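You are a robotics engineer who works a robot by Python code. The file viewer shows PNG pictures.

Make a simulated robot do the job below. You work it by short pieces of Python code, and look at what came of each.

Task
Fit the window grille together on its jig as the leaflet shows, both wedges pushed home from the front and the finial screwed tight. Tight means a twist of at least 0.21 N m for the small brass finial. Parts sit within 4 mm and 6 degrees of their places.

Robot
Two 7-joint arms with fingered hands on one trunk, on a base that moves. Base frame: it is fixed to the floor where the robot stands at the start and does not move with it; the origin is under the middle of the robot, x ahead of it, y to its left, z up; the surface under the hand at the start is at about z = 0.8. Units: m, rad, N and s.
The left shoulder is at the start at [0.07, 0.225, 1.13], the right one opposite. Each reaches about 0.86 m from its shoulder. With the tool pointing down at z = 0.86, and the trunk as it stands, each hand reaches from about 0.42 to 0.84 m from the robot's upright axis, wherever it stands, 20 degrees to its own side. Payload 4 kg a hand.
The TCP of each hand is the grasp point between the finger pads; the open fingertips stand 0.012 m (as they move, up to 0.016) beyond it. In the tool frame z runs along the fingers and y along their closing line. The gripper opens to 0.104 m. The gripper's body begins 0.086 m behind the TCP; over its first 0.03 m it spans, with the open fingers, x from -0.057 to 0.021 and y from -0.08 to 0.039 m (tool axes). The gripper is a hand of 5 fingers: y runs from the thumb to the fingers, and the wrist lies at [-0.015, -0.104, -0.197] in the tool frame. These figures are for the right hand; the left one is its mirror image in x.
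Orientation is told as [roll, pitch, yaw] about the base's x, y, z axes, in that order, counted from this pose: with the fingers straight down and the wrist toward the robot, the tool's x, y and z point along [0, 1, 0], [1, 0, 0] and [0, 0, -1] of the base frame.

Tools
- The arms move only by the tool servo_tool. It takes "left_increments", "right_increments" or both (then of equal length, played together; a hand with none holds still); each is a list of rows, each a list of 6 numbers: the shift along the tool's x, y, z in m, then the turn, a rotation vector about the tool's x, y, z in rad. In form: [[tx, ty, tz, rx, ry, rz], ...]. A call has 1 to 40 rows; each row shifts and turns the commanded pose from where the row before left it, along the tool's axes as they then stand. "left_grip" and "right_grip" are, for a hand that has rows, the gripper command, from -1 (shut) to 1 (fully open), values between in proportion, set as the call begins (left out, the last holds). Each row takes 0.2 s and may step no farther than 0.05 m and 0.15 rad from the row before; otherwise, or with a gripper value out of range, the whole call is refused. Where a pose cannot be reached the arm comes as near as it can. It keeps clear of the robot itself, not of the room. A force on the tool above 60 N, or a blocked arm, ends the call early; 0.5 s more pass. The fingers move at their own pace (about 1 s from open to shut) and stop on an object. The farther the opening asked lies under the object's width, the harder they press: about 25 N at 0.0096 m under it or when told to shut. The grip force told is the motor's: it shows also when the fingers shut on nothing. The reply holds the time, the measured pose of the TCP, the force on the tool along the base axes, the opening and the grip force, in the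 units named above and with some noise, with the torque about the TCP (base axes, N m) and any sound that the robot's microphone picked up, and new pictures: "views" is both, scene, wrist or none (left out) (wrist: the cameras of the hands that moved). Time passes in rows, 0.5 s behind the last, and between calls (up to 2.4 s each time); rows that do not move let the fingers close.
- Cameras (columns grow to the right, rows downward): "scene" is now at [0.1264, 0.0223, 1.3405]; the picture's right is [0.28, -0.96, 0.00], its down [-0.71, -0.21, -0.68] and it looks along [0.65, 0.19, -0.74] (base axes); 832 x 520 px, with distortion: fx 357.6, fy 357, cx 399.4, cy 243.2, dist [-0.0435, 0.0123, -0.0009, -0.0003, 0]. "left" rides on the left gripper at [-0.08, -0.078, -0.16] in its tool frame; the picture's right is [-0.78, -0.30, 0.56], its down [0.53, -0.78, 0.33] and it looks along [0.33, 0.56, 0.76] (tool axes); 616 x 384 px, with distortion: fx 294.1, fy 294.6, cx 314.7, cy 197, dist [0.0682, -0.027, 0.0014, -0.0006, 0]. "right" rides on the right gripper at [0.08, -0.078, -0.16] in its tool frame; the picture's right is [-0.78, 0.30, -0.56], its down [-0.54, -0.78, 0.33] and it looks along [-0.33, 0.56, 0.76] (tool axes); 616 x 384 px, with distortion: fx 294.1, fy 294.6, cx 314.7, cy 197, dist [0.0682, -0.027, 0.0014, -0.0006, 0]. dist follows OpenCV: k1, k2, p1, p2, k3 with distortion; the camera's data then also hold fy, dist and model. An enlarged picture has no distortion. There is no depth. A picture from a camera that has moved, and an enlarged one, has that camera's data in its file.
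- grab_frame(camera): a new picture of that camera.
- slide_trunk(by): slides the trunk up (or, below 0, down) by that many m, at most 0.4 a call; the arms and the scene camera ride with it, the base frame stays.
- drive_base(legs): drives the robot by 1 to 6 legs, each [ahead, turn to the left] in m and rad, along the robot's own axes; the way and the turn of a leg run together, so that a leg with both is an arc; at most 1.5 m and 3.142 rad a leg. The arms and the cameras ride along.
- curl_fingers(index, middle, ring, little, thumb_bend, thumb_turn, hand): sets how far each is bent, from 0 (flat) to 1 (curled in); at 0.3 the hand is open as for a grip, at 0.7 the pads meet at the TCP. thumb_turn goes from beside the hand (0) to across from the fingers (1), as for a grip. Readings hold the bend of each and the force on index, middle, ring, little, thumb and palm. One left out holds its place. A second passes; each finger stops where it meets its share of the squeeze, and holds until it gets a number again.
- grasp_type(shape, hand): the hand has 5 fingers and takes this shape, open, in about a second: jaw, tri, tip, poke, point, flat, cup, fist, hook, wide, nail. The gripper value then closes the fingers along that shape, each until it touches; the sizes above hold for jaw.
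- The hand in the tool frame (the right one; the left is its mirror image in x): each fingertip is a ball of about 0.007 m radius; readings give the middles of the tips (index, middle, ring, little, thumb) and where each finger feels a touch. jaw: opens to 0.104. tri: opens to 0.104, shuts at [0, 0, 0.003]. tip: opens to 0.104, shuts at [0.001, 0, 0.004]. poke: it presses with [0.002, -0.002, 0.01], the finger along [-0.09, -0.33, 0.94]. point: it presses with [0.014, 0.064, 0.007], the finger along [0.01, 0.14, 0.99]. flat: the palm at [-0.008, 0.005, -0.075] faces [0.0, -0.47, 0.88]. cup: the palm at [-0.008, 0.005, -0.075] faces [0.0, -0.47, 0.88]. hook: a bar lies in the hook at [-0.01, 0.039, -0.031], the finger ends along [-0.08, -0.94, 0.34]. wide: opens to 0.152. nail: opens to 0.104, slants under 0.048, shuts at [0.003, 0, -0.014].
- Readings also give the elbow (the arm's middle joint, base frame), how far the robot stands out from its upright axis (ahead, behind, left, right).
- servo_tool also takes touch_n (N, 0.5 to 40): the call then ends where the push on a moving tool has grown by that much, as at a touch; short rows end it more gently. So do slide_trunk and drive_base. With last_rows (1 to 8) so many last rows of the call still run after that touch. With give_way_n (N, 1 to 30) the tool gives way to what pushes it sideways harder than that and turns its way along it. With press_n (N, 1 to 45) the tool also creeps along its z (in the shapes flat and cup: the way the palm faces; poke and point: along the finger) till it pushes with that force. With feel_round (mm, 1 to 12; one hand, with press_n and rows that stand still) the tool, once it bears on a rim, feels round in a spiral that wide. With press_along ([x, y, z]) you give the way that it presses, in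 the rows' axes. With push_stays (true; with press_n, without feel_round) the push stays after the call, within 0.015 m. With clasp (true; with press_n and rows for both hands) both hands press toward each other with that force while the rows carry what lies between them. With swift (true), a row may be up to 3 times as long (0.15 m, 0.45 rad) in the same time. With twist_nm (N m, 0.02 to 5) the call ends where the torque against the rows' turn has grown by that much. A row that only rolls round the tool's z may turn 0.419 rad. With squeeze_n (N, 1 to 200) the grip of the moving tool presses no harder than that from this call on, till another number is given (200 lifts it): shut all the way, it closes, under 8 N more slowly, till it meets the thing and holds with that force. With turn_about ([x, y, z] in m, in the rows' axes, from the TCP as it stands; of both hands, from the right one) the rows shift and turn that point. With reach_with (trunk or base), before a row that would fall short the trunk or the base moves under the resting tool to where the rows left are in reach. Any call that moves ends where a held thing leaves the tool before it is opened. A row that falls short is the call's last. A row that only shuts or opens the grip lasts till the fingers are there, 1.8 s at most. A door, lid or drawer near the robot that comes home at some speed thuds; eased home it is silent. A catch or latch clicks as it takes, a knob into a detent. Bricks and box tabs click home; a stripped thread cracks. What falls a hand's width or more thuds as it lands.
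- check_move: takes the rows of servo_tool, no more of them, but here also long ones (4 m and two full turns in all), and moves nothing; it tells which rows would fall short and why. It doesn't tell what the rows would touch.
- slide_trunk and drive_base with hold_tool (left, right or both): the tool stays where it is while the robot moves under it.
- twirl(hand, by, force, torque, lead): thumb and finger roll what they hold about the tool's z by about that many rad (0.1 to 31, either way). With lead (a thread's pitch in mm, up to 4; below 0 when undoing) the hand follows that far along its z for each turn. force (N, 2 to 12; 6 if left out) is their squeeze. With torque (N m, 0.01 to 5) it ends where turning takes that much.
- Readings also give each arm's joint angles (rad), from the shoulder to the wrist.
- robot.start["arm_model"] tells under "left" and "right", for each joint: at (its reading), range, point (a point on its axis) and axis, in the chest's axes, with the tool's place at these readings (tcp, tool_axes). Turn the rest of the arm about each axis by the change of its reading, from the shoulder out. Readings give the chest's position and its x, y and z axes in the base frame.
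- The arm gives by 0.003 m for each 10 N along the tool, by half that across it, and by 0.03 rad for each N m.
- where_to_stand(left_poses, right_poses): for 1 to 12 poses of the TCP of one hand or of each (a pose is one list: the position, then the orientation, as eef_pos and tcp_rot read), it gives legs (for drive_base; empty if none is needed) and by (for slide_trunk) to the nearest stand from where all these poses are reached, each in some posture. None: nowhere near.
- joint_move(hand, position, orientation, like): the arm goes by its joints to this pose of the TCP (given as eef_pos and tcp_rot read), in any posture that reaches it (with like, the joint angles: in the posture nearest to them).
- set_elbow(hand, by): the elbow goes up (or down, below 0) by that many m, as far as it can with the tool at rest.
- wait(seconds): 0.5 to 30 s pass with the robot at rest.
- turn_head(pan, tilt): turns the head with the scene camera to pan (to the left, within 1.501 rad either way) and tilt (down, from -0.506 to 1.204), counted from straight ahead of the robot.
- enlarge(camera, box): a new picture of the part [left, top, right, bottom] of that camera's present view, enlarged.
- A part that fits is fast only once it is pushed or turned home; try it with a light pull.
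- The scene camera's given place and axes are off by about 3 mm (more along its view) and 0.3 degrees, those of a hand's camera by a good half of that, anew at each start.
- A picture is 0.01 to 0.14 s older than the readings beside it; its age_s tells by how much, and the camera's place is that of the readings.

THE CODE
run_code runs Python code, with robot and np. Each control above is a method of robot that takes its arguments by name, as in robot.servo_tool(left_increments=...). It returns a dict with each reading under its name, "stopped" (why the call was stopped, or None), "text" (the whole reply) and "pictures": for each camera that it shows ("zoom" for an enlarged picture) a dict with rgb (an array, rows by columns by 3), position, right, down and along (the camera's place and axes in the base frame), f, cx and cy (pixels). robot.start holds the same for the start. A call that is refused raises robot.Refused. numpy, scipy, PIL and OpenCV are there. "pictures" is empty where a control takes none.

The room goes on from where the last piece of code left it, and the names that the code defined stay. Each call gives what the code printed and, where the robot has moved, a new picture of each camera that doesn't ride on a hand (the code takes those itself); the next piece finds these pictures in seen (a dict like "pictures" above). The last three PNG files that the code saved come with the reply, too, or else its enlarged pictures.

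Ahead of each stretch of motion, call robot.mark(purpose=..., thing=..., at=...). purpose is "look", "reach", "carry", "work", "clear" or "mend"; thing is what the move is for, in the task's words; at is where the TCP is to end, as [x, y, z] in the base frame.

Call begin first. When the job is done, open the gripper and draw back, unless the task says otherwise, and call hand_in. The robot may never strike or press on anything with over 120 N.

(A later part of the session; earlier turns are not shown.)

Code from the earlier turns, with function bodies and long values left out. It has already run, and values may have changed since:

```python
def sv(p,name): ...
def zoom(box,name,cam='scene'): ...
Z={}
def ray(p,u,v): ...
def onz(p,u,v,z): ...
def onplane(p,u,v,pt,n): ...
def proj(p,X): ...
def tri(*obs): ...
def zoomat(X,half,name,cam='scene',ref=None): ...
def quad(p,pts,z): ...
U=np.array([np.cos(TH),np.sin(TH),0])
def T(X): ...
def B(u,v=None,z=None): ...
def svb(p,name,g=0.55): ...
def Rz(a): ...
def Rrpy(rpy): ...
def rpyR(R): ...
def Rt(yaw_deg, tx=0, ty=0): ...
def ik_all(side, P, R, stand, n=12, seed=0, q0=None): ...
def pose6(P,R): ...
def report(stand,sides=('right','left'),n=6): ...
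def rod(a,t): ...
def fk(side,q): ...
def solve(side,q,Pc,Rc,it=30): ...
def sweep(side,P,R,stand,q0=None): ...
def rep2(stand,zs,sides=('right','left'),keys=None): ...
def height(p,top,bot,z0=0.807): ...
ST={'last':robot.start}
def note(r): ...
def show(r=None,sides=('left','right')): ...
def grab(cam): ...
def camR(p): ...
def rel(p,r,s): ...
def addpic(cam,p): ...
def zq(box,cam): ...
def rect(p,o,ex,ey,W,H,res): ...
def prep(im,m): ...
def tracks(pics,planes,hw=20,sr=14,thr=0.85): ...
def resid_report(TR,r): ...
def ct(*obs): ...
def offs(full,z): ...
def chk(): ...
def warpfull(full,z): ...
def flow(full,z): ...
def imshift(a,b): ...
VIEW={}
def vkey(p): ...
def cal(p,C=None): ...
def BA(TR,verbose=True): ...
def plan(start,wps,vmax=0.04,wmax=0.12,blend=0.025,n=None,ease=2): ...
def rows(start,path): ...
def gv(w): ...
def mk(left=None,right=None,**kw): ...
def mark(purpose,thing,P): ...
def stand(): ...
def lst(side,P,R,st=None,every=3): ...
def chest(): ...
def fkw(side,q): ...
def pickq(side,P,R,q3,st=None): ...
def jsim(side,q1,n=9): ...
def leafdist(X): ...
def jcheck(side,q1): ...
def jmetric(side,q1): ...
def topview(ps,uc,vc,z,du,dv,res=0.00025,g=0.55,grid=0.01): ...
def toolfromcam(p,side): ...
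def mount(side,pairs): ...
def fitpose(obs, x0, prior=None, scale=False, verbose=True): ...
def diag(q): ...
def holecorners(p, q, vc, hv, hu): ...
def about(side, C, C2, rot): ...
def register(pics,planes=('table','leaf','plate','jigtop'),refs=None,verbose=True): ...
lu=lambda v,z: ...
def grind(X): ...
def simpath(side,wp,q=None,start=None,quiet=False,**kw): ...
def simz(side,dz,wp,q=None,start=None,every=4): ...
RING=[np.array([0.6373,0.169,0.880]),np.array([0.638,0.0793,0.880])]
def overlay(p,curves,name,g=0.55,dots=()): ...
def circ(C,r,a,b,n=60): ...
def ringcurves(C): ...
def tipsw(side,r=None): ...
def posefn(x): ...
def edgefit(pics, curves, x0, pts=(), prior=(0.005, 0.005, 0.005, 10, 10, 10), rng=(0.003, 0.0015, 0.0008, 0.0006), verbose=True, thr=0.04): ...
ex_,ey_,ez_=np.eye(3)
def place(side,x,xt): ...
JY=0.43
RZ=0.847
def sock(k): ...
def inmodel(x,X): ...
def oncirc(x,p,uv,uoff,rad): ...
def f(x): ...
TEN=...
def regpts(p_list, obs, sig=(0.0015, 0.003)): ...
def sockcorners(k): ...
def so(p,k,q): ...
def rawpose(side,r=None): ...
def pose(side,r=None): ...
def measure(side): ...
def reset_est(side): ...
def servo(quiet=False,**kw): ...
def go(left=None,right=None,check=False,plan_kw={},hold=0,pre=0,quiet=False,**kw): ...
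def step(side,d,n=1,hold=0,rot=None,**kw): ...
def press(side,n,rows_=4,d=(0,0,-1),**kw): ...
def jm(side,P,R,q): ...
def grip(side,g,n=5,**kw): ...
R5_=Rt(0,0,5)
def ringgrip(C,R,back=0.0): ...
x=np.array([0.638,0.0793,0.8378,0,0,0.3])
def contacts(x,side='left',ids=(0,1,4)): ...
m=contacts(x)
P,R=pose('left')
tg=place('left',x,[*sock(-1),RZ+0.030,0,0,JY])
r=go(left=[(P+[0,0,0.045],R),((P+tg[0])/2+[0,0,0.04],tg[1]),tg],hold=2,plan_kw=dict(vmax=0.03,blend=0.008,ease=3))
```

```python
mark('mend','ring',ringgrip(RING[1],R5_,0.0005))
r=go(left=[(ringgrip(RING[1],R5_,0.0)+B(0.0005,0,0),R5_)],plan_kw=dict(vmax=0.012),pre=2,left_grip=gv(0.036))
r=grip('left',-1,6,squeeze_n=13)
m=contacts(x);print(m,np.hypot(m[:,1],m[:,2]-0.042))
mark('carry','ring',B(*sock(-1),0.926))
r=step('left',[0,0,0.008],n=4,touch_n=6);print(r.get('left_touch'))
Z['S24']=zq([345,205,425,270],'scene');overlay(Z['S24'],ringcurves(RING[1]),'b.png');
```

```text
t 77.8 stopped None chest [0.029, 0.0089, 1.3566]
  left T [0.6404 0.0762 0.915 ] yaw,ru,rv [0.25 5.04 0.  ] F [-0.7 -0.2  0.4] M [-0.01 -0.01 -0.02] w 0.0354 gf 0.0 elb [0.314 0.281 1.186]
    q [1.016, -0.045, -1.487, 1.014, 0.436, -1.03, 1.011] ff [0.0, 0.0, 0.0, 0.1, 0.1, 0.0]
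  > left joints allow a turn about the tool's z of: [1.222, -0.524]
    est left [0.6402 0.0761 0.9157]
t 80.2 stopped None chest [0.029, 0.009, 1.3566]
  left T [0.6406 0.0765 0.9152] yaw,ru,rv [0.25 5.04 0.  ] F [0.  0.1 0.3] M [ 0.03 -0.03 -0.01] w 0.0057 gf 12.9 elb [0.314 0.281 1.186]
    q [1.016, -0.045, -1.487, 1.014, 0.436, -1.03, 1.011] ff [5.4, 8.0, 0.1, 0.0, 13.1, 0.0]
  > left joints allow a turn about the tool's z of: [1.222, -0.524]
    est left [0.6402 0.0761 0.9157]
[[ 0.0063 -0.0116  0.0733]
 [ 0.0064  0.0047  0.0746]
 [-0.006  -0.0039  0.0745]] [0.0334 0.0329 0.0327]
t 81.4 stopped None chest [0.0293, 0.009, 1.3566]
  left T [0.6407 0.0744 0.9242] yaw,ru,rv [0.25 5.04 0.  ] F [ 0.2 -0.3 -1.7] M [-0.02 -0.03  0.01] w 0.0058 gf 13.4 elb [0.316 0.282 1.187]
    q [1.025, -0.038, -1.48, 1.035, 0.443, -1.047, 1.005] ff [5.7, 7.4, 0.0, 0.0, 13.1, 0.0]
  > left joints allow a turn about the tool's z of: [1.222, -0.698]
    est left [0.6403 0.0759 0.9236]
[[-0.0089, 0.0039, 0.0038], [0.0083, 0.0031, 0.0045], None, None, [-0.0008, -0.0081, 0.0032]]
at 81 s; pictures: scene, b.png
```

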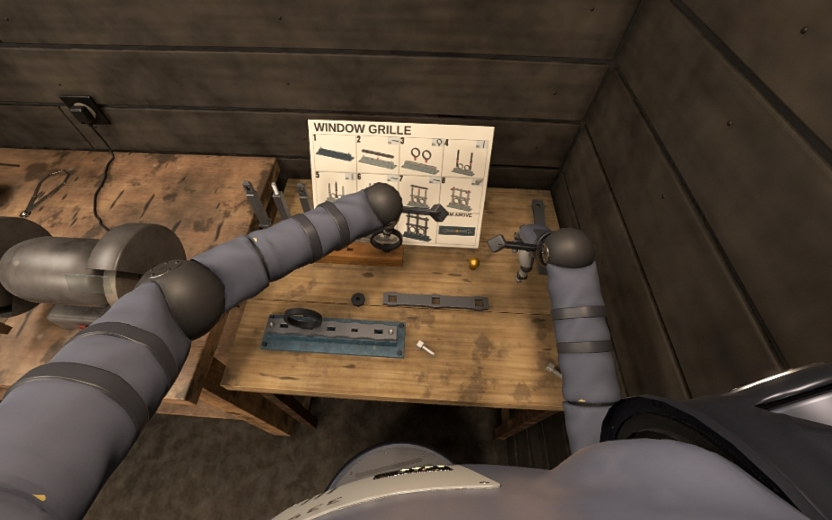

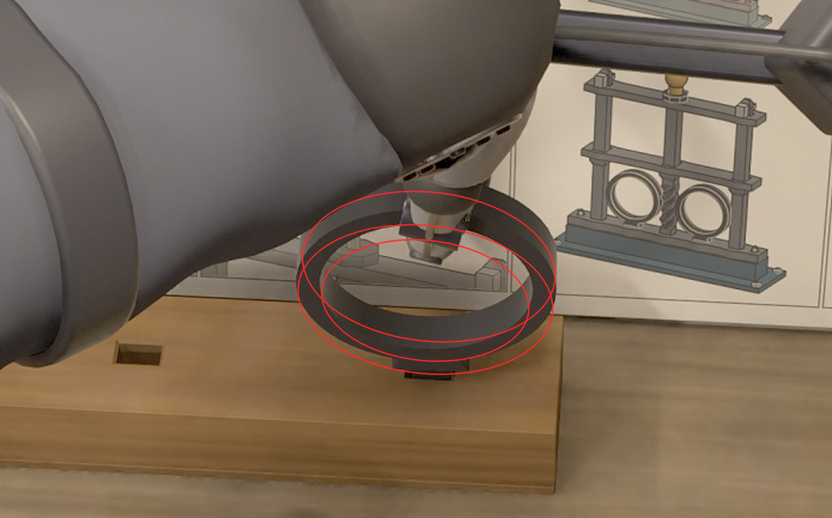

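```python
r=step('left',[0,0,0.026],n=7,touch_n=6)
if not r['stopped']:
    x=np.array([0.638,0.0793,0.8378+0.034,0,0,0.3])
    P,R=pose('left');tg=place('left',x,[*sock(-1),RZ+0.030,0,0,JY])
    r=go(left=[((P+tg[0])/2+[0,0,0.02],tg[1]),tg],hold=2,plan_kw=dict(vmax=0.03,ease=3))
    print(r.get('left_touch'))
    L23=grab('left');Z['L23']=zq([260,190,460,350],'left');svb(Z['L23'],'a.png');Z['L23z']=zq([345,245,425,305],'left');svb(Z['L23z'],'b.png',0.45)
    Z['S23']=zq([320,295,390,345],'scene');svb(Z['S23'],'c.png')
```

```text
t 83.2 stopped None chest [0.0295, 0.0076, 1.356]
  left T [0.6403 0.0761 0.951 ] yaw,ru,rv [0.25 5.04 0.  ] F [-0.6  0.8 -1.1] M [ 0.01  0.02 -0.02] w 0.0058 gf 12.9 elb [0.32  0.291 1.199]
    q [1.072, -0.016, -1.478, 1.107, 0.483, -1.105, 1.011] ff [5.8, 7.2, 0.1, 0.0, 13.0, 0.1]
  > left joints allow a turn about the tool's z of: [1.396, -0.698]
    est left [0.6404 0.0759 0.95  ]
t 85.8 stopped None chest [0.0301, 0.0091, 1.3584]
  left T [0.4293 0.1241 0.955 ] yaw,ru,rv [0.25 4.93 0.  ] F [-0.8  0.3 -2.1] M [0.02 0.   0.04] w 0.0058 gf 12.3 elb [0.233 0.421 1.168]
    q [0.902, 0.436, -1.599, 2.028, 0.241, -1.485, 1.326] ff [5.3, 7.8, 0.0, 0.0, 13.0, 0.0]
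  > left joints allow a turn about the tool's z of: [4.189, -0.698]
    est left [0.4296 0.1241 0.9549]
[[-0.0093, 0.0045, 0.0042], [0.0074, 0.003, 0.0034], None, None, [-0.0002, -0.008, 0.0027]]
at 86 s; pictures: scene, a.png, b.png, c.png
```

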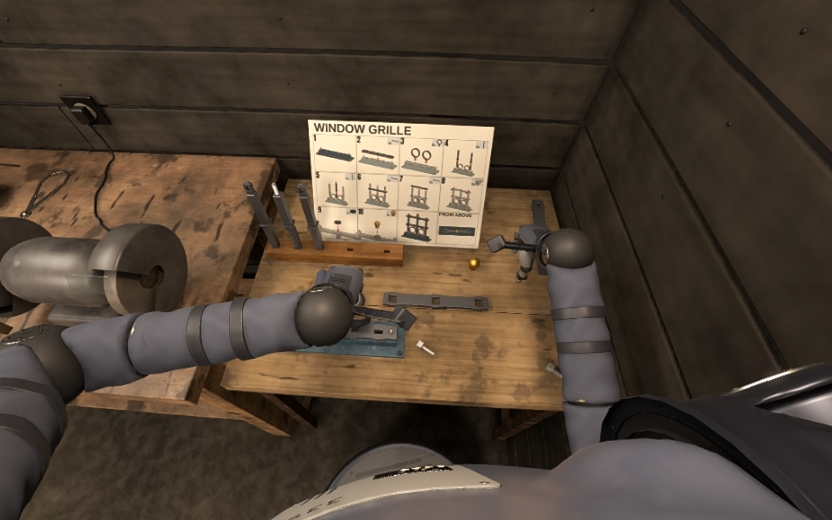

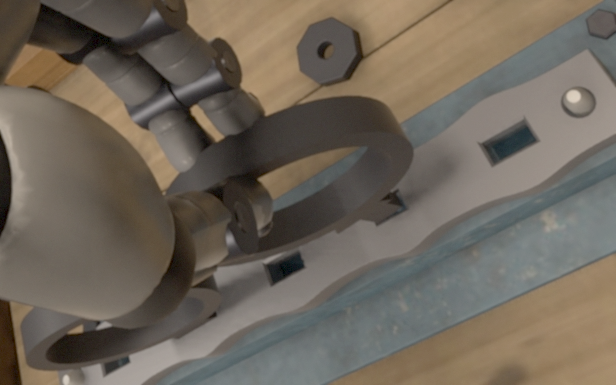

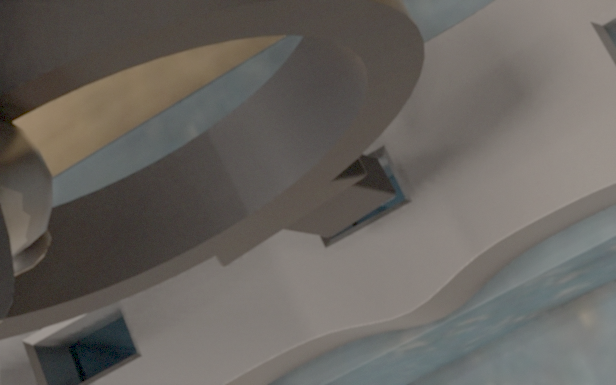

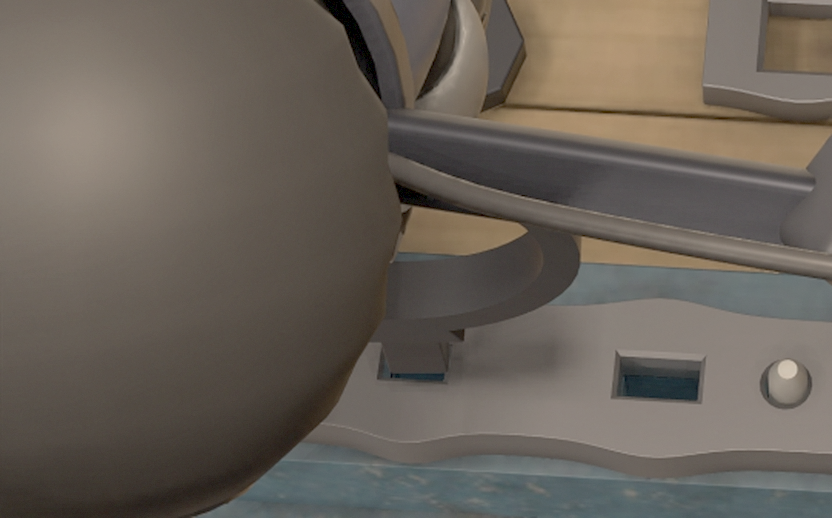

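```python
regpts([L23],so(Z['L23'],-2,[(479,143),(527,119),(539,141),(491,166)])+so(Z['L23z'],0,[(23,341),None,(141,355),None])+so(Z['L23z'],-1,[None,(384,146),(411,202),(325,247)]))
regpts([Z['S23']],so(Z['S23'],-2,[(615,350),(706,354),(702,403),(611,398)])+so(Z['S23'],-1,[None,None,(448,383),(377,380)]))
pts=[(Z['L23z'],223,265,(-0.006,0.0118,0)),(Z['L23z'],367,174,(-0.006,-0.0118,0)),(Z['L23z'],327,237,(-0.003,0.0058,-0.0235)),(Z['L23z'],397,194,(-0.003,-0.0058,-0.0235)),(Z['S23'],388,373,(-0.003,0.0058,-0.0235)),(Z['S23'],445,373,(-0.003,-0.0058,-0.0235)),(Z['S23'],464,341,(-0.006,-0.0118,0))]
RINGM=[circ(np.array([-0.006,0,0.0425]),0.038,ey_,ez_,90),circ(np.array([-0.006,0,0.0425]),0.031,ey_,ez_,80),circ(np.array([0.006,0,0.0425]),0.038,ey_,ez_,90)[5:40],circ(np.array([0.006,0,0.0425]),0.031,ey_,ez_,80)[44:76]]
x,F=fitpose(pts,[*sock(-1),0.877,0,0,0],prior=[0.01,0.01,0.0007,10,10,10]);print(F([[0,0,-0.024]]))
x=edgefit([Z['L23'],Z['L23z']],RINGM,x,pts,rng=(0.002,0.001,0.0006),prior=(0.005,0.005,0.0003,10,10,10))
F=posefn(x);overlay(Z['L23'],[F(c) for c in RINGM+TEN],'a.png');print(T(F([[0,0,-0.024],[0,0,0.076]])),sock(-1))
```

```text
view [-1.  -1.1 -0.6 -0.7 -1.5 -4.3] res [0.97 1.76 0.49 0.52 0.08 0.15 0.04 0.12 0.16]
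view [ 0.4 -0.2 -0.5  0.1  1.  -0.4] res [0.36 0.06 0.02 0.12 0.33 0.16]
pose [ 0.4267  0.1259  0.8759 -0.0273  0.3035  3.4925] sd [0.0002 0.0002 0.0006 0.4109 0.4394 0.6124]
 res mm [0.25 0.16 0.14 0.2  0.12 0.12 0.07]
[[0.4266 0.1259 0.8519]]
pose [ 0.4266  0.1263  0.8754 -0.9354  0.0581  3.6948] edges 253 inl 0.91
[[0.4266 0.1259 0.8514]
 [0.4267 0.1275 0.9514]] [0.4278 0.1274]
at 86 s; pictures: a.png
```

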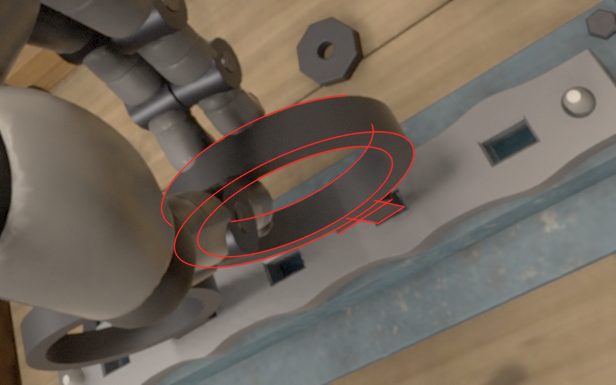

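```python
t1=place('left',x,[*sock(-1),x[2]-0.001,0,0,JY]);t2=(t1[0]+[0,0,-0.031],t1[1])
path=plan(pose('left'),[t1],n=2,ease=0)+[t1]+plan(t1,[t2],n=9,ease=0)
r=servo(left_increments=rows(pose('left'),path),touch_n=5)
Z['L25']=zq([260,190,460,350],'left');svb(Z['L25'],'a.png')
Z['S25']=zq([320,295,390,345],'scene');svb(Z['S25'],'c.png')
```

```text
t 89.0 stopped stopped in row 12 (left hand): the force on the tool changed by as much as was asked; the commanded pose now lies on the row's line, as far along as the tool got chest [0.0299, 0.0091, 1.3584]
  left T [0.4316 0.124  0.9261] yaw,ru,rv [-2.79  5.84  0.  ] F [ 0.1  0.8 -1.3] M [-0.02 -0.03 -0.03] w 0.0048 gf 12.8 elb [0.227 0.416 1.157]
    q [0.869, 0.431, -1.627, 1.96, 0.199, -1.4, 1.288] ff [4.4, 9.2, 0.1, 0.0, 13.9, 0.1]
  > left joints allow a turn about the tool's z of: [1.222, -0.873]
  > stopped in row 12 (left hand): the force on the tool changed by as much as was asked; the commanded pose now lies on the row's line, as far along as the tool got
    est left [0.4315 0.1234 0.926 ]
at 89 s; pictures: scene, a.png, c.png
```

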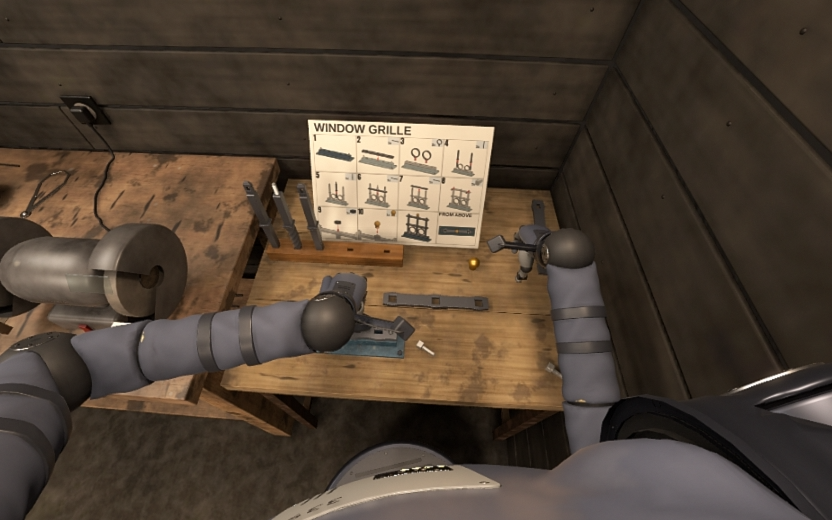

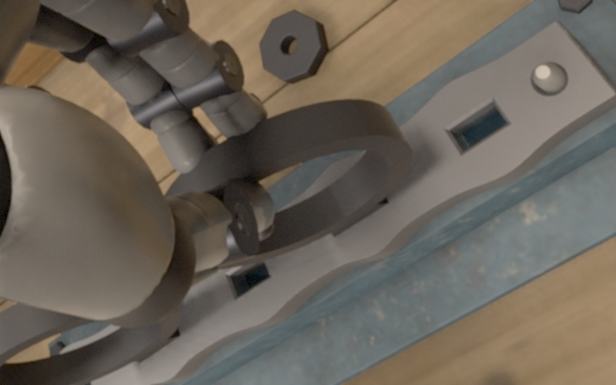

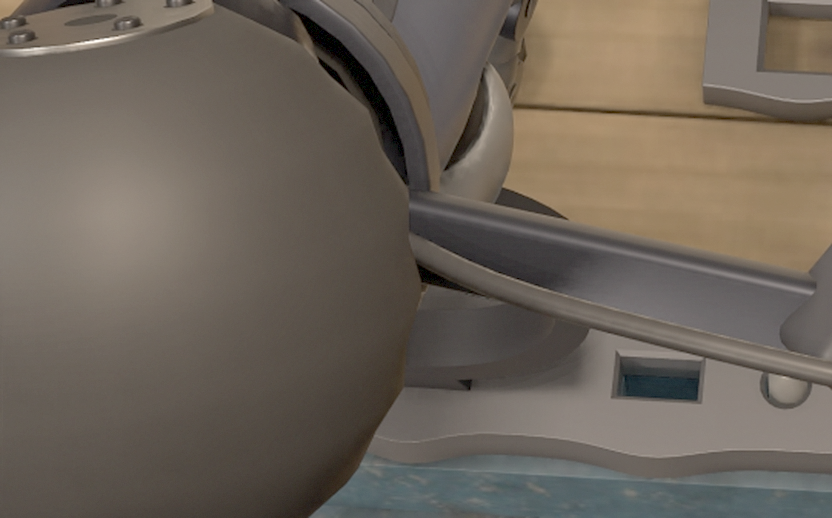

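```python
mark('work','ring',pose('left')[0])
r=press('left',6,3,quiet=True)
P,R=pose('left')
mark('reach','outer bar',B(0.636,0.3535,1.01))
r=go(left=[(P+B(0.0,0,0.04),R),(B(0.52,0.27,1.085),Rt(0,0,0)),(B(0.58,0.34,1.10),Rt(0,0,0))],pre=2,left_grip=gv(0.04),plan_kw=dict(blend=0.015))
r=note(robot.grasp_type(shape='tip',hand='left'));print(r['left_fingertips'],r['left_bend'],r['left_width'])
L26=grab('left');svb(L26,'a.png')
Z['S26']=zq([270,280,420,370],'scene');overlay(Z['S26'],ringcurves(np.r_[sock(1),RZ+0.0425])+ringcurves(np.r_[sock(-1),RZ+0.0425]),'b.png')
Z['L26z']=zq([270,170,470,330],'left');svb(Z['L26z'],'c.png')
```

```text
t 94.7 stopped None chest [0.0293, 0.0083, 1.359]
  left T [0.5798 0.3397 1.0972] yaw,ru,rv [-0.38 -0.06  0.  ] F [-0.6 -0.4 -0.4] M [ 0.   -0.02  0.03] w 0.0399 gf 0.2 elb [0.205 0.508 1.278]
    q [1.223, 0.759, -1.276, 1.662, 0.956, -1.103, 0.644] ff [0.1, 0.1, 0.0, 0.1, 0.0, 0.0]
  > left joints allow a turn about the tool's z of: [2.094, -2.618]
    est left [0.5804 0.3397 1.0982]
[[-0.0012, 0.0587, 0.0022], [0.0092, -0.004, -0.0449], [0.0241, -0.0071, -0.0559], [0.0359, -0.0095, -0.062], [0.0003, -0.0581, 0.0019]] [0.31, 0.92, 0.95, 0.96, 0.33, 0.97] 0.0932
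at 98 s; pictures: scene, a.png, b.png, c.png
```

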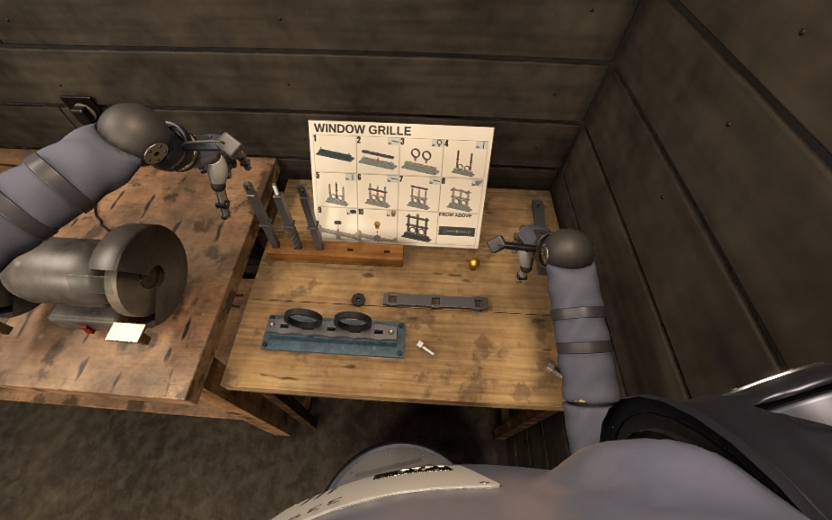

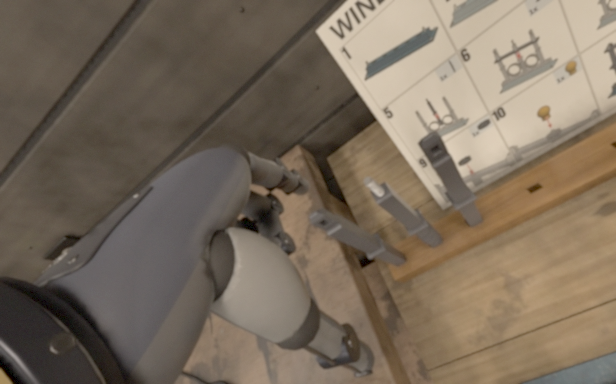

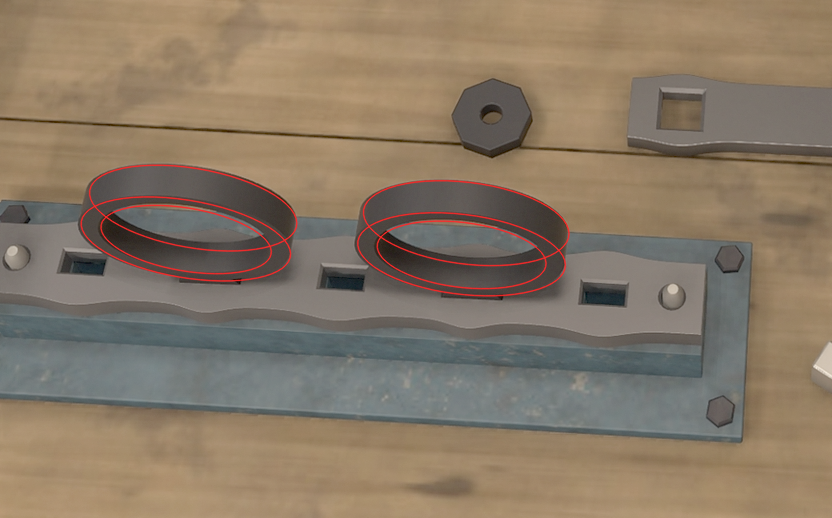

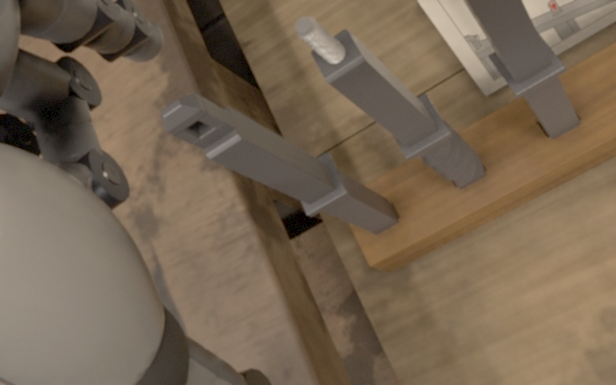

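```python
Z['S26t']=zq([235,170,315,220],'scene');svb(Z['S26t'],'a.png',0.45)
Z['L26t']=zq([295,195,365,245],'left');svb(Z['L26t'],'b.png',0.45)
Z['S26b']=zq([255,215,335,265],'scene');svb(Z['S26b'],'c.png',0.45)
register([Z['S26'],Z['S26t'],grab('scene')],planes=('table','leaf','plate'))
register([L26,zq([380,0,616,190],'left')],planes=('table','leaf'))
```

```text
registered scene 291 [ 0.2 -0.   0.6 -0.2 -0.2 -0.1] med res 0.25
registered left 64 [ 0.3  0.2 -0.2  0.7  0.  -1.1] med res 0.18
at 104 s; pictures: a.png, b.png, c.png
```

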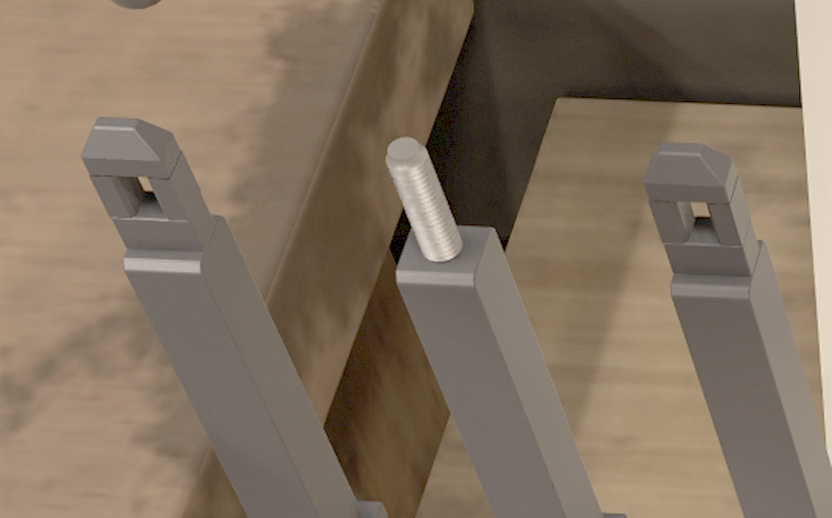

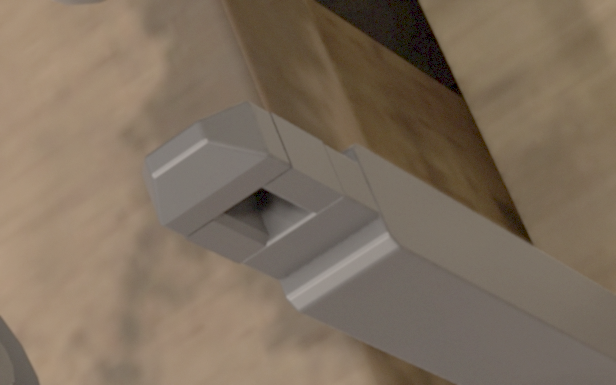

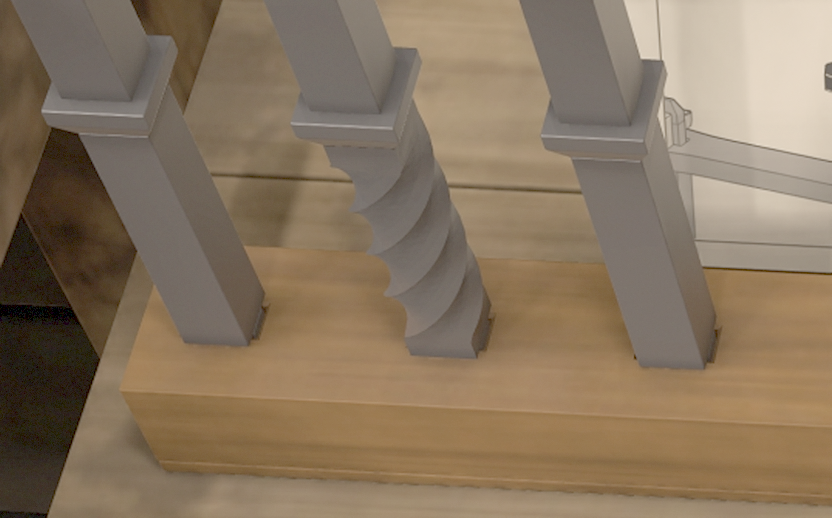

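```python
print(vkey(Z['S26t']),vkey(Z['S26']),vkey(Z['L26t']),vkey(L26))
for nm,a,b in [('slot TL',(110,176),(222,215)),('slot TR',(149,177),(263,187)),('slot BL',(131,218),(267,246)),('slot BR',(169,219),(315,214)),('shank FL',(125,270),(301,312)),('shank FR',(201,274),(398,247))]:
    print(nm,ct((Z['S26t'],*a),(Z['L26t'],*b)))
print('bar3 slot',ct((Z['S26t'],*diag([(673,202),(709,203),(721,245),(686,244)])),(Z['btop'],*diag([(619,122),(655,122),(674,174),(640,173)])),(Z['L1rack'],388,71)))
print('stud',ct((Z['S26t'],403,148),(Z['L26z'],305,26),(Z['btop'],367,76)))
for nm,a,b in [('b1 FL',(184,343),(250,363)),('b1 FR',(248,346),(308,364)),('b2 FL',(411,355),(448,366)),('b2 FR',(476,358),(507,367)),('b3 FL',(640,366),(649,369)),('b3 FR',(705,369),(707,370))]:
    print(nm,T(onz(cal(Z['S26b']),*a,0.8378)),T(onz(cal(Z['bbot']),*b,0.8378)))
print('collar',[T(onplane(cal(Z['S26b']),*q,B(0.6245,0,0),U)) for q in [(543,133),(644,139),(546,148)]])
print(robot.wait(seconds=0.5)['left_fingertips'])
```

```text
('scene', np.float64(0.1408), np.float64(0.0571), np.float64(1.5599)) ('scene', np.float64(0.1408), np.float64(0.0571), np.float64(1.5599)) ('left', np.float64(0.4177), np.float64(0.3819), np.float64(1.2583)) ('left', np.float64(0.4177), np.float64(0.382), np.float64(1.2582))
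slot TL (array([0.6325, 0.3573, 1.0475]), array([0.35, 0.35]))
slot TR (array([0.634 , 0.3514, 1.0458]), array([0.33, 0.33]))
slot BL (array([0.6338, 0.3588, 1.0342]), array([0.18, 0.18]))
slot BR (array([0.634 , 0.3514, 1.0341]), array([0.3, 0.3]))
shank FL (array([0.6294, 0.3623, 1.0238]), array([0.21, 0.21]))
shank FR (array([0.6306, 0.3478, 1.0223]), array([0.2, 0.2]))
bar3 slot (array([0.6329, 0.2437, 1.0417]), array([0.17, 0.42, 0.35]))
stud (array([0.6362, 0.2988, 1.055 ]), array([0.22, 0.43, 0.22]))
b1 FL [0.6283 0.3618 0.8378] [0.6286 0.3618 0.8378]
b1 FR [0.6285 0.3463 0.8378] [0.6286 0.3458 0.8378]
b2 FL [0.6285 0.3069 0.8378] [0.6288 0.3072 0.8378]
b2 FR [0.6286 0.2913 0.8378] [0.6288 0.2909 0.8378]
b3 FL [0.629  0.2519 0.8378] [0.629  0.2518 0.8378]
b3 FR [0.6291 0.2363 0.8378] [0.629  0.2358 0.8378]
collar [array([0.6245, 0.2541, 0.9332]), array([0.6245, 0.2321, 0.933 ]), array([0.6245, 0.2545, 0.9279])]
[[-0.0012, 0.0587, 0.0022], [0.0088, -0.0032, -0.0475], [0.0241, -0.0071, -0.0559], [0.0359, -0.0095, -0.062], [0.0001, -0.0604, 0.0029]]
at 106 s; pictures: scene
```

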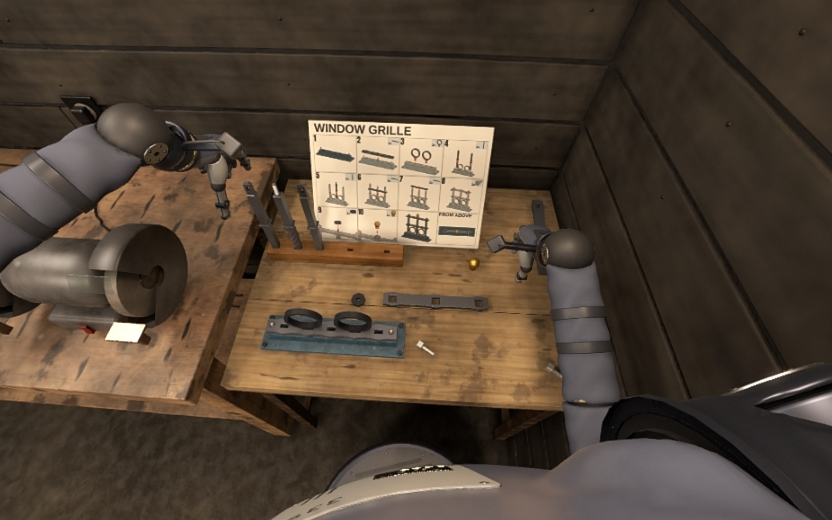

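```python
BAR=[np.array([0.6365,0.354]),np.array([0.6367,0.299]),np.array([0.637,0.244])];RKZ=0.8378
Rb=Rt(0.3)
def bargrip(c,dz=0): return B(c[0]+0.001,c[1]+0.0005,1.0455+dz)
mark('reach','outer bar',bargrip(BAR[0]))
r=go(left=[(bargrip(BAR[0],0.04),Rb),(bargrip(BAR[0],0.0),Rb)],left_grip=gv(0.036),hold=1,plan_kw=dict(vmax=0.02,blend=0.008));print(r['left_fingertips'])
def box(c,s):
    c=np.array(c);s=np.array(s);V8=np.array([[a,b,d] for a in(-1,1) for b in(-1,1) for d in (-1,1)])*s+c
    return [V8[list(e)] for e in [(0,1),(2,3),(4,5),(6,7),(0,2),(1,3),(4,6),(5,7),(0,4),(1,5),(2,6),(3,7)]]
BARV=box((0,0,0.0945),(0.008,0.008,0.0945))+[np.array([[-0.004,a*0.0036,z] for a,z in ((1,0.197),(1,0.209),(-1,0.209),(-1,0.197),(1,0.197))])]
F=posefn(np.r_[BAR[0],RKZ,0,0,0.3])
Z['L27']=zq([270,200,400,300],'left');overlay(Z['L27'],[F(c) for c in BARV],'a.png',dots=[(X,0.007) for X in tipsw('left')[[0,4]]])
Z['S27']=zq([220,160,320,230],'scene');overlay(Z['S27'],[F(c) for c in BARV],'b.png',dots=[(X,0.007) for X in tipsw('left')[[0,4]]]);
```

```text
t 109.0 stopped None chest [0.0292, 0.0076, 1.3566]
  left T [0.6373 0.353  1.0455] yaw,ru,rv [ 0.08 -0.06 -0.11] F [ 0.1  0.4 -0.2] M [-0.01 -0.01  0.01] w 0.0348 gf 0.1 elb [0.239 0.48  1.258]
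    q [1.194, 0.607, -1.307, 1.333, 0.965, -0.953, 0.511] ff [0.0, 0.0, 0.0, 0.0, 0.0, 0.0]
  > left joints allow a turn about the tool's z of: [1.222, -1.92]
    est left [0.6374 0.3538 1.0455]
[[0.0001, 0.0258, 0.0038], [0.009, -0.0029, -0.0468], [0.0241, -0.0071, -0.0559], [0.0365, -0.0097, -0.0618], [-0.0003, -0.0264, 0.0035]]
at 109 s; pictures: scene, a.png, b.png
```

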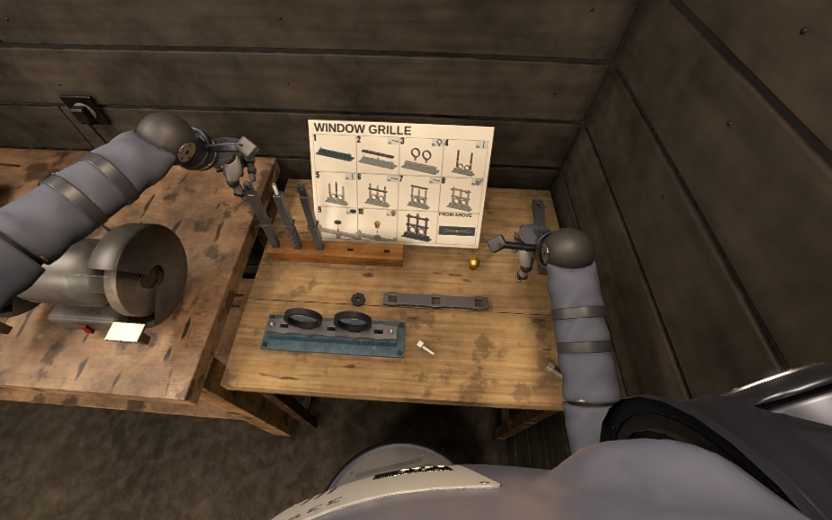

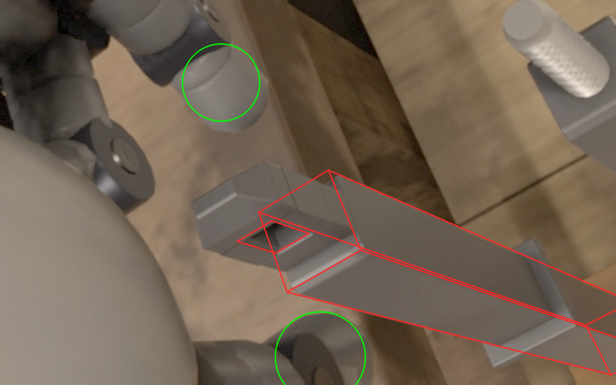

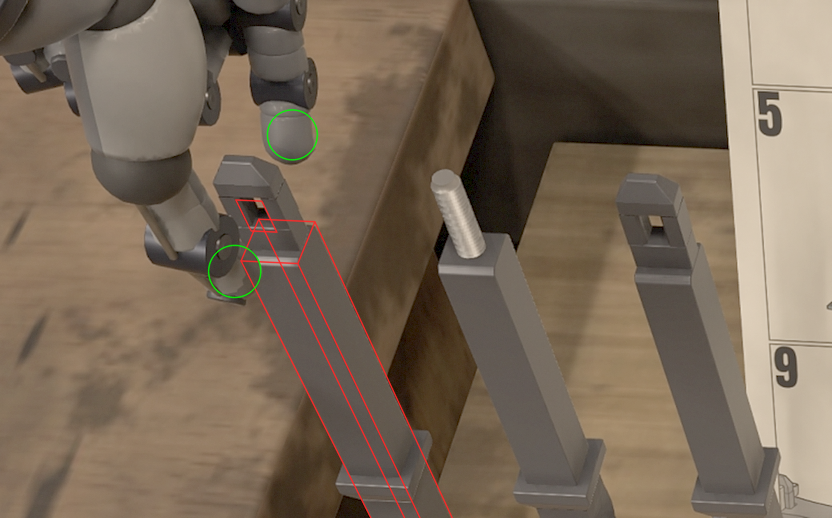

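```python
r=grip('left',-1,6,squeeze_n=15);print(r['left_fingertips'],r.get('left_touch'))
x=np.r_[BAR[0],RKZ,0,0,0.3];print(contacts(x,ids=(0,4)))
mark('carry','outer bar',B(*sock(2),1.055))
r=step('left',[0,0,0.010],n=5,touch_n=10);print(r['left_fingertips'],r.get('left_touch'))
F=posefn(x+[0,0,0.01,0,0,0])
Z['L28']=zq([270,200,400,300],'left');overlay(Z['L28'],[F(c) for c in BARV],'a.png')
Z['S28']=zq([225,170,325,260],'scene');overlay(Z['S28'],[F(c) for c in BARV],'b.png');
```

```text
t 112.0 stopped None chest [0.0294, 0.0077, 1.3567]
  left T [0.6376 0.353  1.0455] yaw,ru,rv [ 0.19 -0.06 -0.11] F [0.2 0.  0.2] M [-0.01 -0.01 -0.02] w 0.0 gf 6.7 elb [0.239 0.48  1.258]
    q [1.194, 0.609, -1.307, 1.335, 0.963, -0.951, 0.513] ff [9.4, 0.0, 0.0, 0.1, 9.0, 0.1]
  > left joints allow a turn about the tool's z of: [1.222, -1.92]
    est left [0.6374 0.3538 1.0455]
[[-0.0007, 0.0073, 0.0038], [0.0095, -0.002, -0.0593], [0.0253, -0.0043, -0.0652], [0.0373, -0.006, -0.0694], [0.0, -0.009, 0.0019]] [[-0.0031, 0.0029, 0.0037], None, None, None, [0.0004, -0.004, 0.0032]]
[[ 0.0038 -0.0033  0.204 ]
 [-0.0031  0.0002  0.2045]]
t 113.5 stopped None chest [0.0298, 0.0082, 1.3555]
  left T [0.6378 0.3552 1.053 ] yaw,ru,rv [ 0.19 -0.06 -0.11] F [-0.5  0.2 -5.1] M [-0.02 -0.03 -0.02] w 0.0 gf 15.0 elb [0.24  0.478 1.263]
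    q [1.204, 0.611, -1.3, 1.344, 0.97, -0.969, 0.51] ff [18.5, 0.1, 0.1, 0.0, 17.5, 0.0]
  > left joints allow a turn about the tool's z of: [1.222, -1.92]
    est left [0.6376 0.3542 1.0547]
[[-0.0013, 0.0054, 0.0039], [0.0095, -0.002, -0.0593], [0.025, -0.0039, -0.0661], [0.0373, -0.006, -0.0694], [-0.0004, -0.0078, 0.0024]] [[-0.0019, 0.003, 0.0033], None, None, None, [-0.0008, -0.0034, 0.0017]]
at 114 s; pictures: scene, a.png, b.png
```

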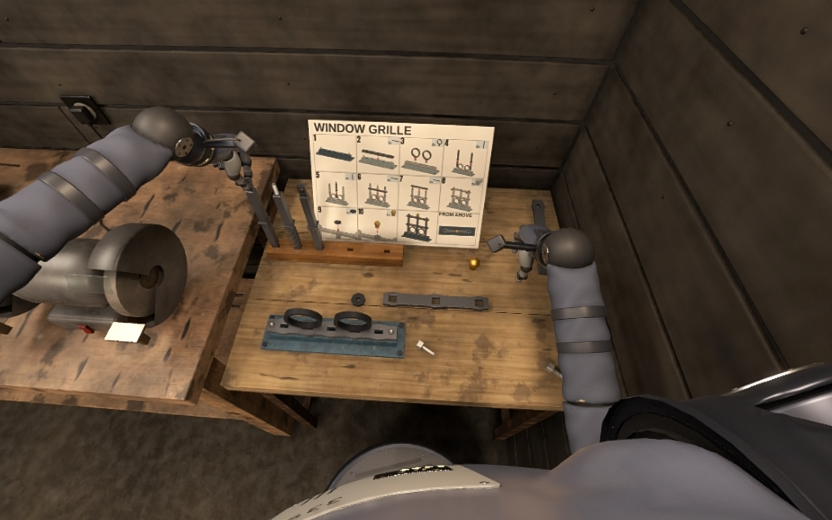

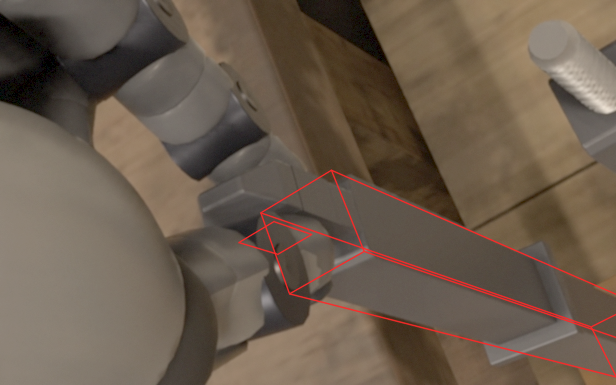

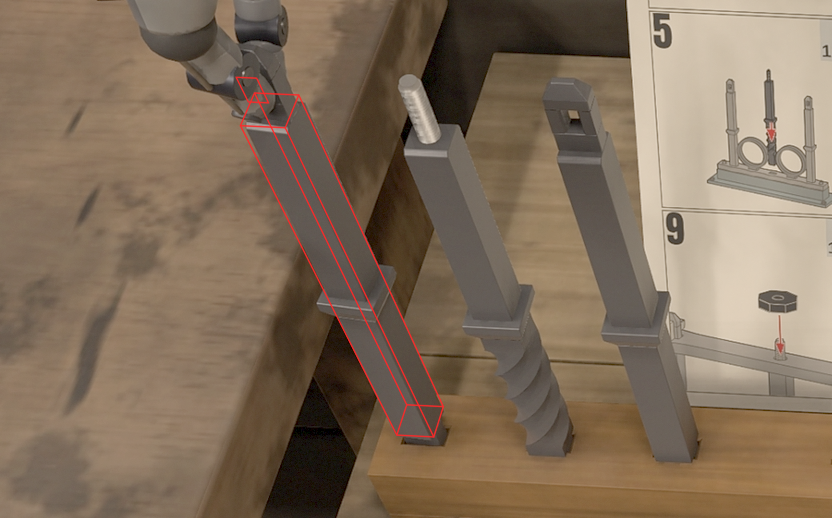

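```python
r=step('left',[0,0,0.032],n=9,touch_n=6,hold=1);print(r['left_fingertips'],r.get('left_touch'))
F=posefn(x+[0,0,0.042,0,0,0])
L29=grab('left');Z['L29']=zq([290,220,430,320],'left');overlay(Z['L29'],[F(c) for c in BARV],'a.png')
Z['S29']=zq([215,160,325,260],'scene');overlay(Z['S29'],[F(c) for c in BARV],'b.png');Z['S29b']=zq([245,218,305,258],'scene');svb(Z['S29b'],'c.png',0.45)
```

```text
t 115.7 stopped None chest [0.0298, 0.0083, 1.3555]
  left T [0.6386 0.3537 1.0875] yaw,ru,rv [ 0.08 -0.06 -0.11] F [ 0.2  0.3 -4.8] M [-0.01 -0.02  0.02] w 0.0 gf 15.0 elb [0.241 0.479 1.274]
    q [1.251, 0.623, -1.274, 1.375, 1.004, -1.037, 0.501] ff [19.2, 0.1, 0.0, 0.1, 17.8, 0.0]
  > left joints allow a turn about the tool's z of: [1.222, -1.92]
    est left [0.6378 0.3541 1.087 ]
[[-0.0025, 0.0064, 0.0043], [0.0095, -0.002, -0.0593], [0.025, -0.0039, -0.0661], [0.0373, -0.006, -0.0694], [0.0002, -0.0072, 0.0025]] [[-0.0018, 0.0031, 0.0034], None, None, None, [-0.002, -0.0035, 0.0007]]
at 116 s; pictures: scene, a.png, b.png, c.png
```

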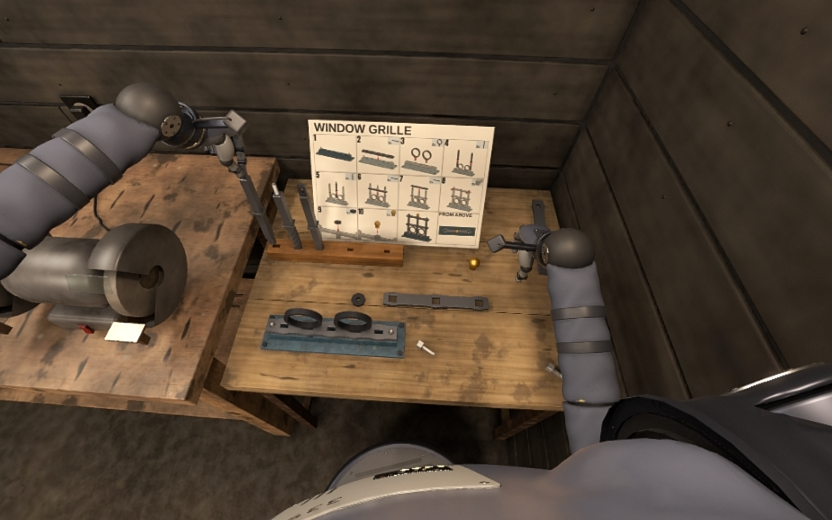

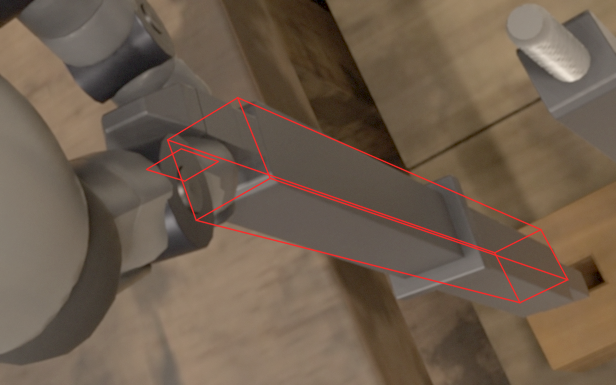

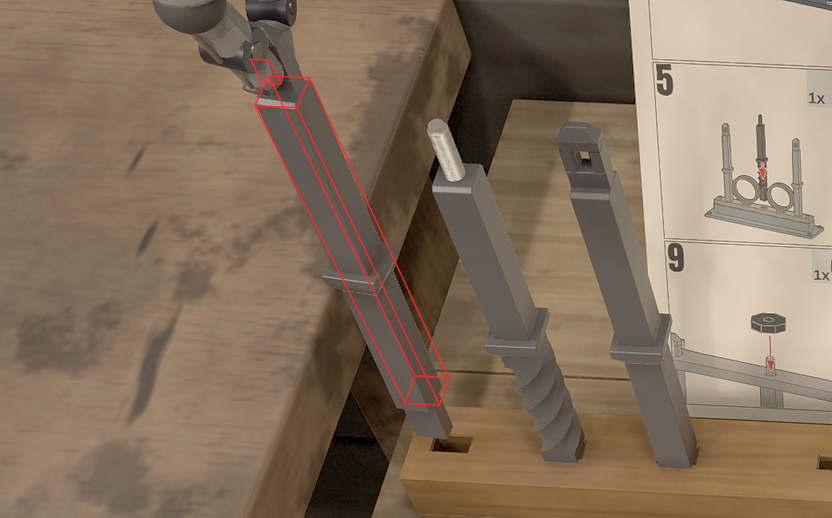

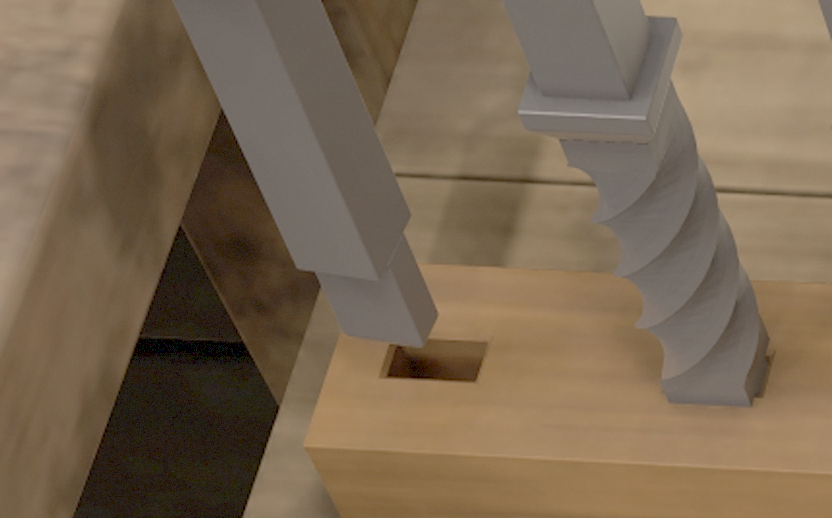

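```python
Z['L29b']=zq([380,260,440,305],'left');svb(Z['L29b'],'c.png',0.45)
VIEW[vkey(Z['S29'])]=VIEW[vkey(Z['S26'])]*0
regpts([Z['S29b']],[(Z['S29b'],*diag([(390,340),(490,342),(477,382),(379,378)]),(0.6365,0.354,RKZ)),(Z['S29b'],670,403,(0.6287,0.307,RKZ)),(Z['S29b'],752,406,(0.6287,0.291,RKZ))],sig=(0.001,0.002))
register([L29,zq([380,0,616,190],'left'),zq([400,150,616,384],'left')],planes=('table','leaf'))
```

```text
view [-0.1 -0.   0.1  0.1  0.   0.9] res [1.03 0.27 0.34]
registered left 137 [-1.2 -0.2  1.  -0.4  0.2  1.1] med res 0.19
at 116 s; pictures: c.png
```

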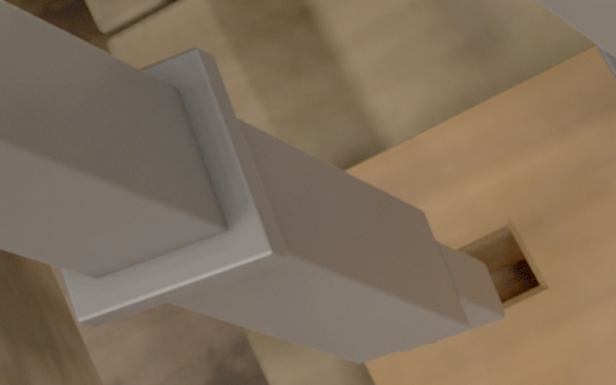

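```python
for nm,a,b in [('sh FL',(299,269),(361,363)),('sh FR',(377,279),(471,327)),('sh BR',(411,217),(424,211)),('ten FR',(421,347),(505,317)),('ten BR',(438,315),(487,263))]:
    print(nm,ct((Z['S29b'],*a),(Z['L29b'],*b)))
pts=[(Z['S29b'],299,269,(-0.008,0.008,0)),(Z['L29b'],361,363,(-0.008,0.008,0)),(Z['S29b'],377,279,(-0.008,-0.008,0)),(Z['L29b'],471,327,(-0.008,-0.008,0)),(Z['S29b'],411,217,(0.008,-0.008,0)),(Z['L29b'],424,211,(0.008,-0.008,0)),
(Z['L29b'],80,322,(-0.0113,0.0113,0.0955)),(Z['L29b'],272,252,(-0.0113,-0.0113,0.0955)),(Z['L29b'],198,48,(0.0113,-0.0113,0.0955)),(Z['S29'],256,105,(-0.008,0.008,0.187)),(Z['S29'],295,110,(-0.008,-0.008,0.187))]
x,F=fitpose(pts,[0.6365,0.354,0.88,0,0,0]);print(F([[0,0,0.204],[0,0,-0.024]]),T(pose('left')[0]))
```

```text
sh FL (array([0.6247, 0.3637, 0.8815]), array([0.21, 0.21]))
sh FR (array([0.6227, 0.3482, 0.8826]), array([0.35, 0.35]))
sh BR (array([0.6386, 0.3469, 0.8804]), array([0.33, 0.33]))
ten FR (array([0.6265, 0.3487, 0.8558]), array([0.4, 0.4]))
ten BR (array([0.6337, 0.3473, 0.8562]), array([0.44, 0.44]))
pose [ 0.6314  0.355   0.8819  0.7466  1.3738 -6.1291] sd [0.0002 0.0002 0.0004 0.0949 0.0893 0.5102]
 res mm [0.27 0.59 0.82 0.36 0.95 0.17 0.78 0.24 0.4  0.08 0.54]
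[[0.6362 0.3521 1.0858]
 [0.6309 0.3554 0.8579]] [0.6378 0.3541 1.087 ]
at 116 s; pictures: none, as the robot has not moved
```

```python
def sock(k): return np.array([0.4274,0.1775])+k*0.0501*np.array([-np.sin(np.radians(JY)),np.cos(np.radians(JY))])
tg=place('left',x,[*(sock(2)+[0,0.002]),RZ+0.032,0,0,JY])
r=go(left=[(tg[0]+B(0.12,0.035,0.015),tg[1]),(tg[0]+B(0.04,0.004,0.01),tg[1]),tg],hold=3,plan_kw=dict(vmax=0.025,ease=4,blend=0.015));print(r['left_fingertips'],r.get('left_touch'))
L30=grab('left');Z['L30']=zq([300,220,460,330],'left');svb(Z['L30'],'a.png')
Z['L30b']=zq([380,260,440,305],'left');svb(Z['L30b'],'b.png',0.45)
Z['S30']=zq([255,290,330,340],'scene');svb(Z['S30'],'c.png',0.45)
```

```text
t 119.2 stopped None chest [0.0285, 0.0095, 1.3574]
  left T [0.4279 0.2831 1.0851] yaw,ru,rv [ 6.59 -0.86 -1.15] F [-0.9 -0.4 -4.1] M [-0.02 -0.   -0.01] w 0.0 gf 15.1 elb [0.135 0.538 1.265]
    q [1.079, 0.977, -1.316, 2.304, 0.66, -1.333, 1.178] ff [19.6, 0.0, 0.1, 0.0, 18.7, 0.0]
  > left joints allow a turn about the tool's z of: [4.014, -1.745]
    est left [0.4281 0.2823 1.0848]
[[-0.0025, 0.0064, 0.0043], [0.0095, -0.002, -0.0593], [0.025, -0.0039, -0.0661], [0.0373, -0.006, -0.0694], [0.0002, -0.0072, 0.0025]] [[-0.0005, 0.0022, 0.0025], None, None, None, [-0.0013, -0.0047, 0.0011]]
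at 119 s; pictures: scene, a.png, b.png, c.png
```

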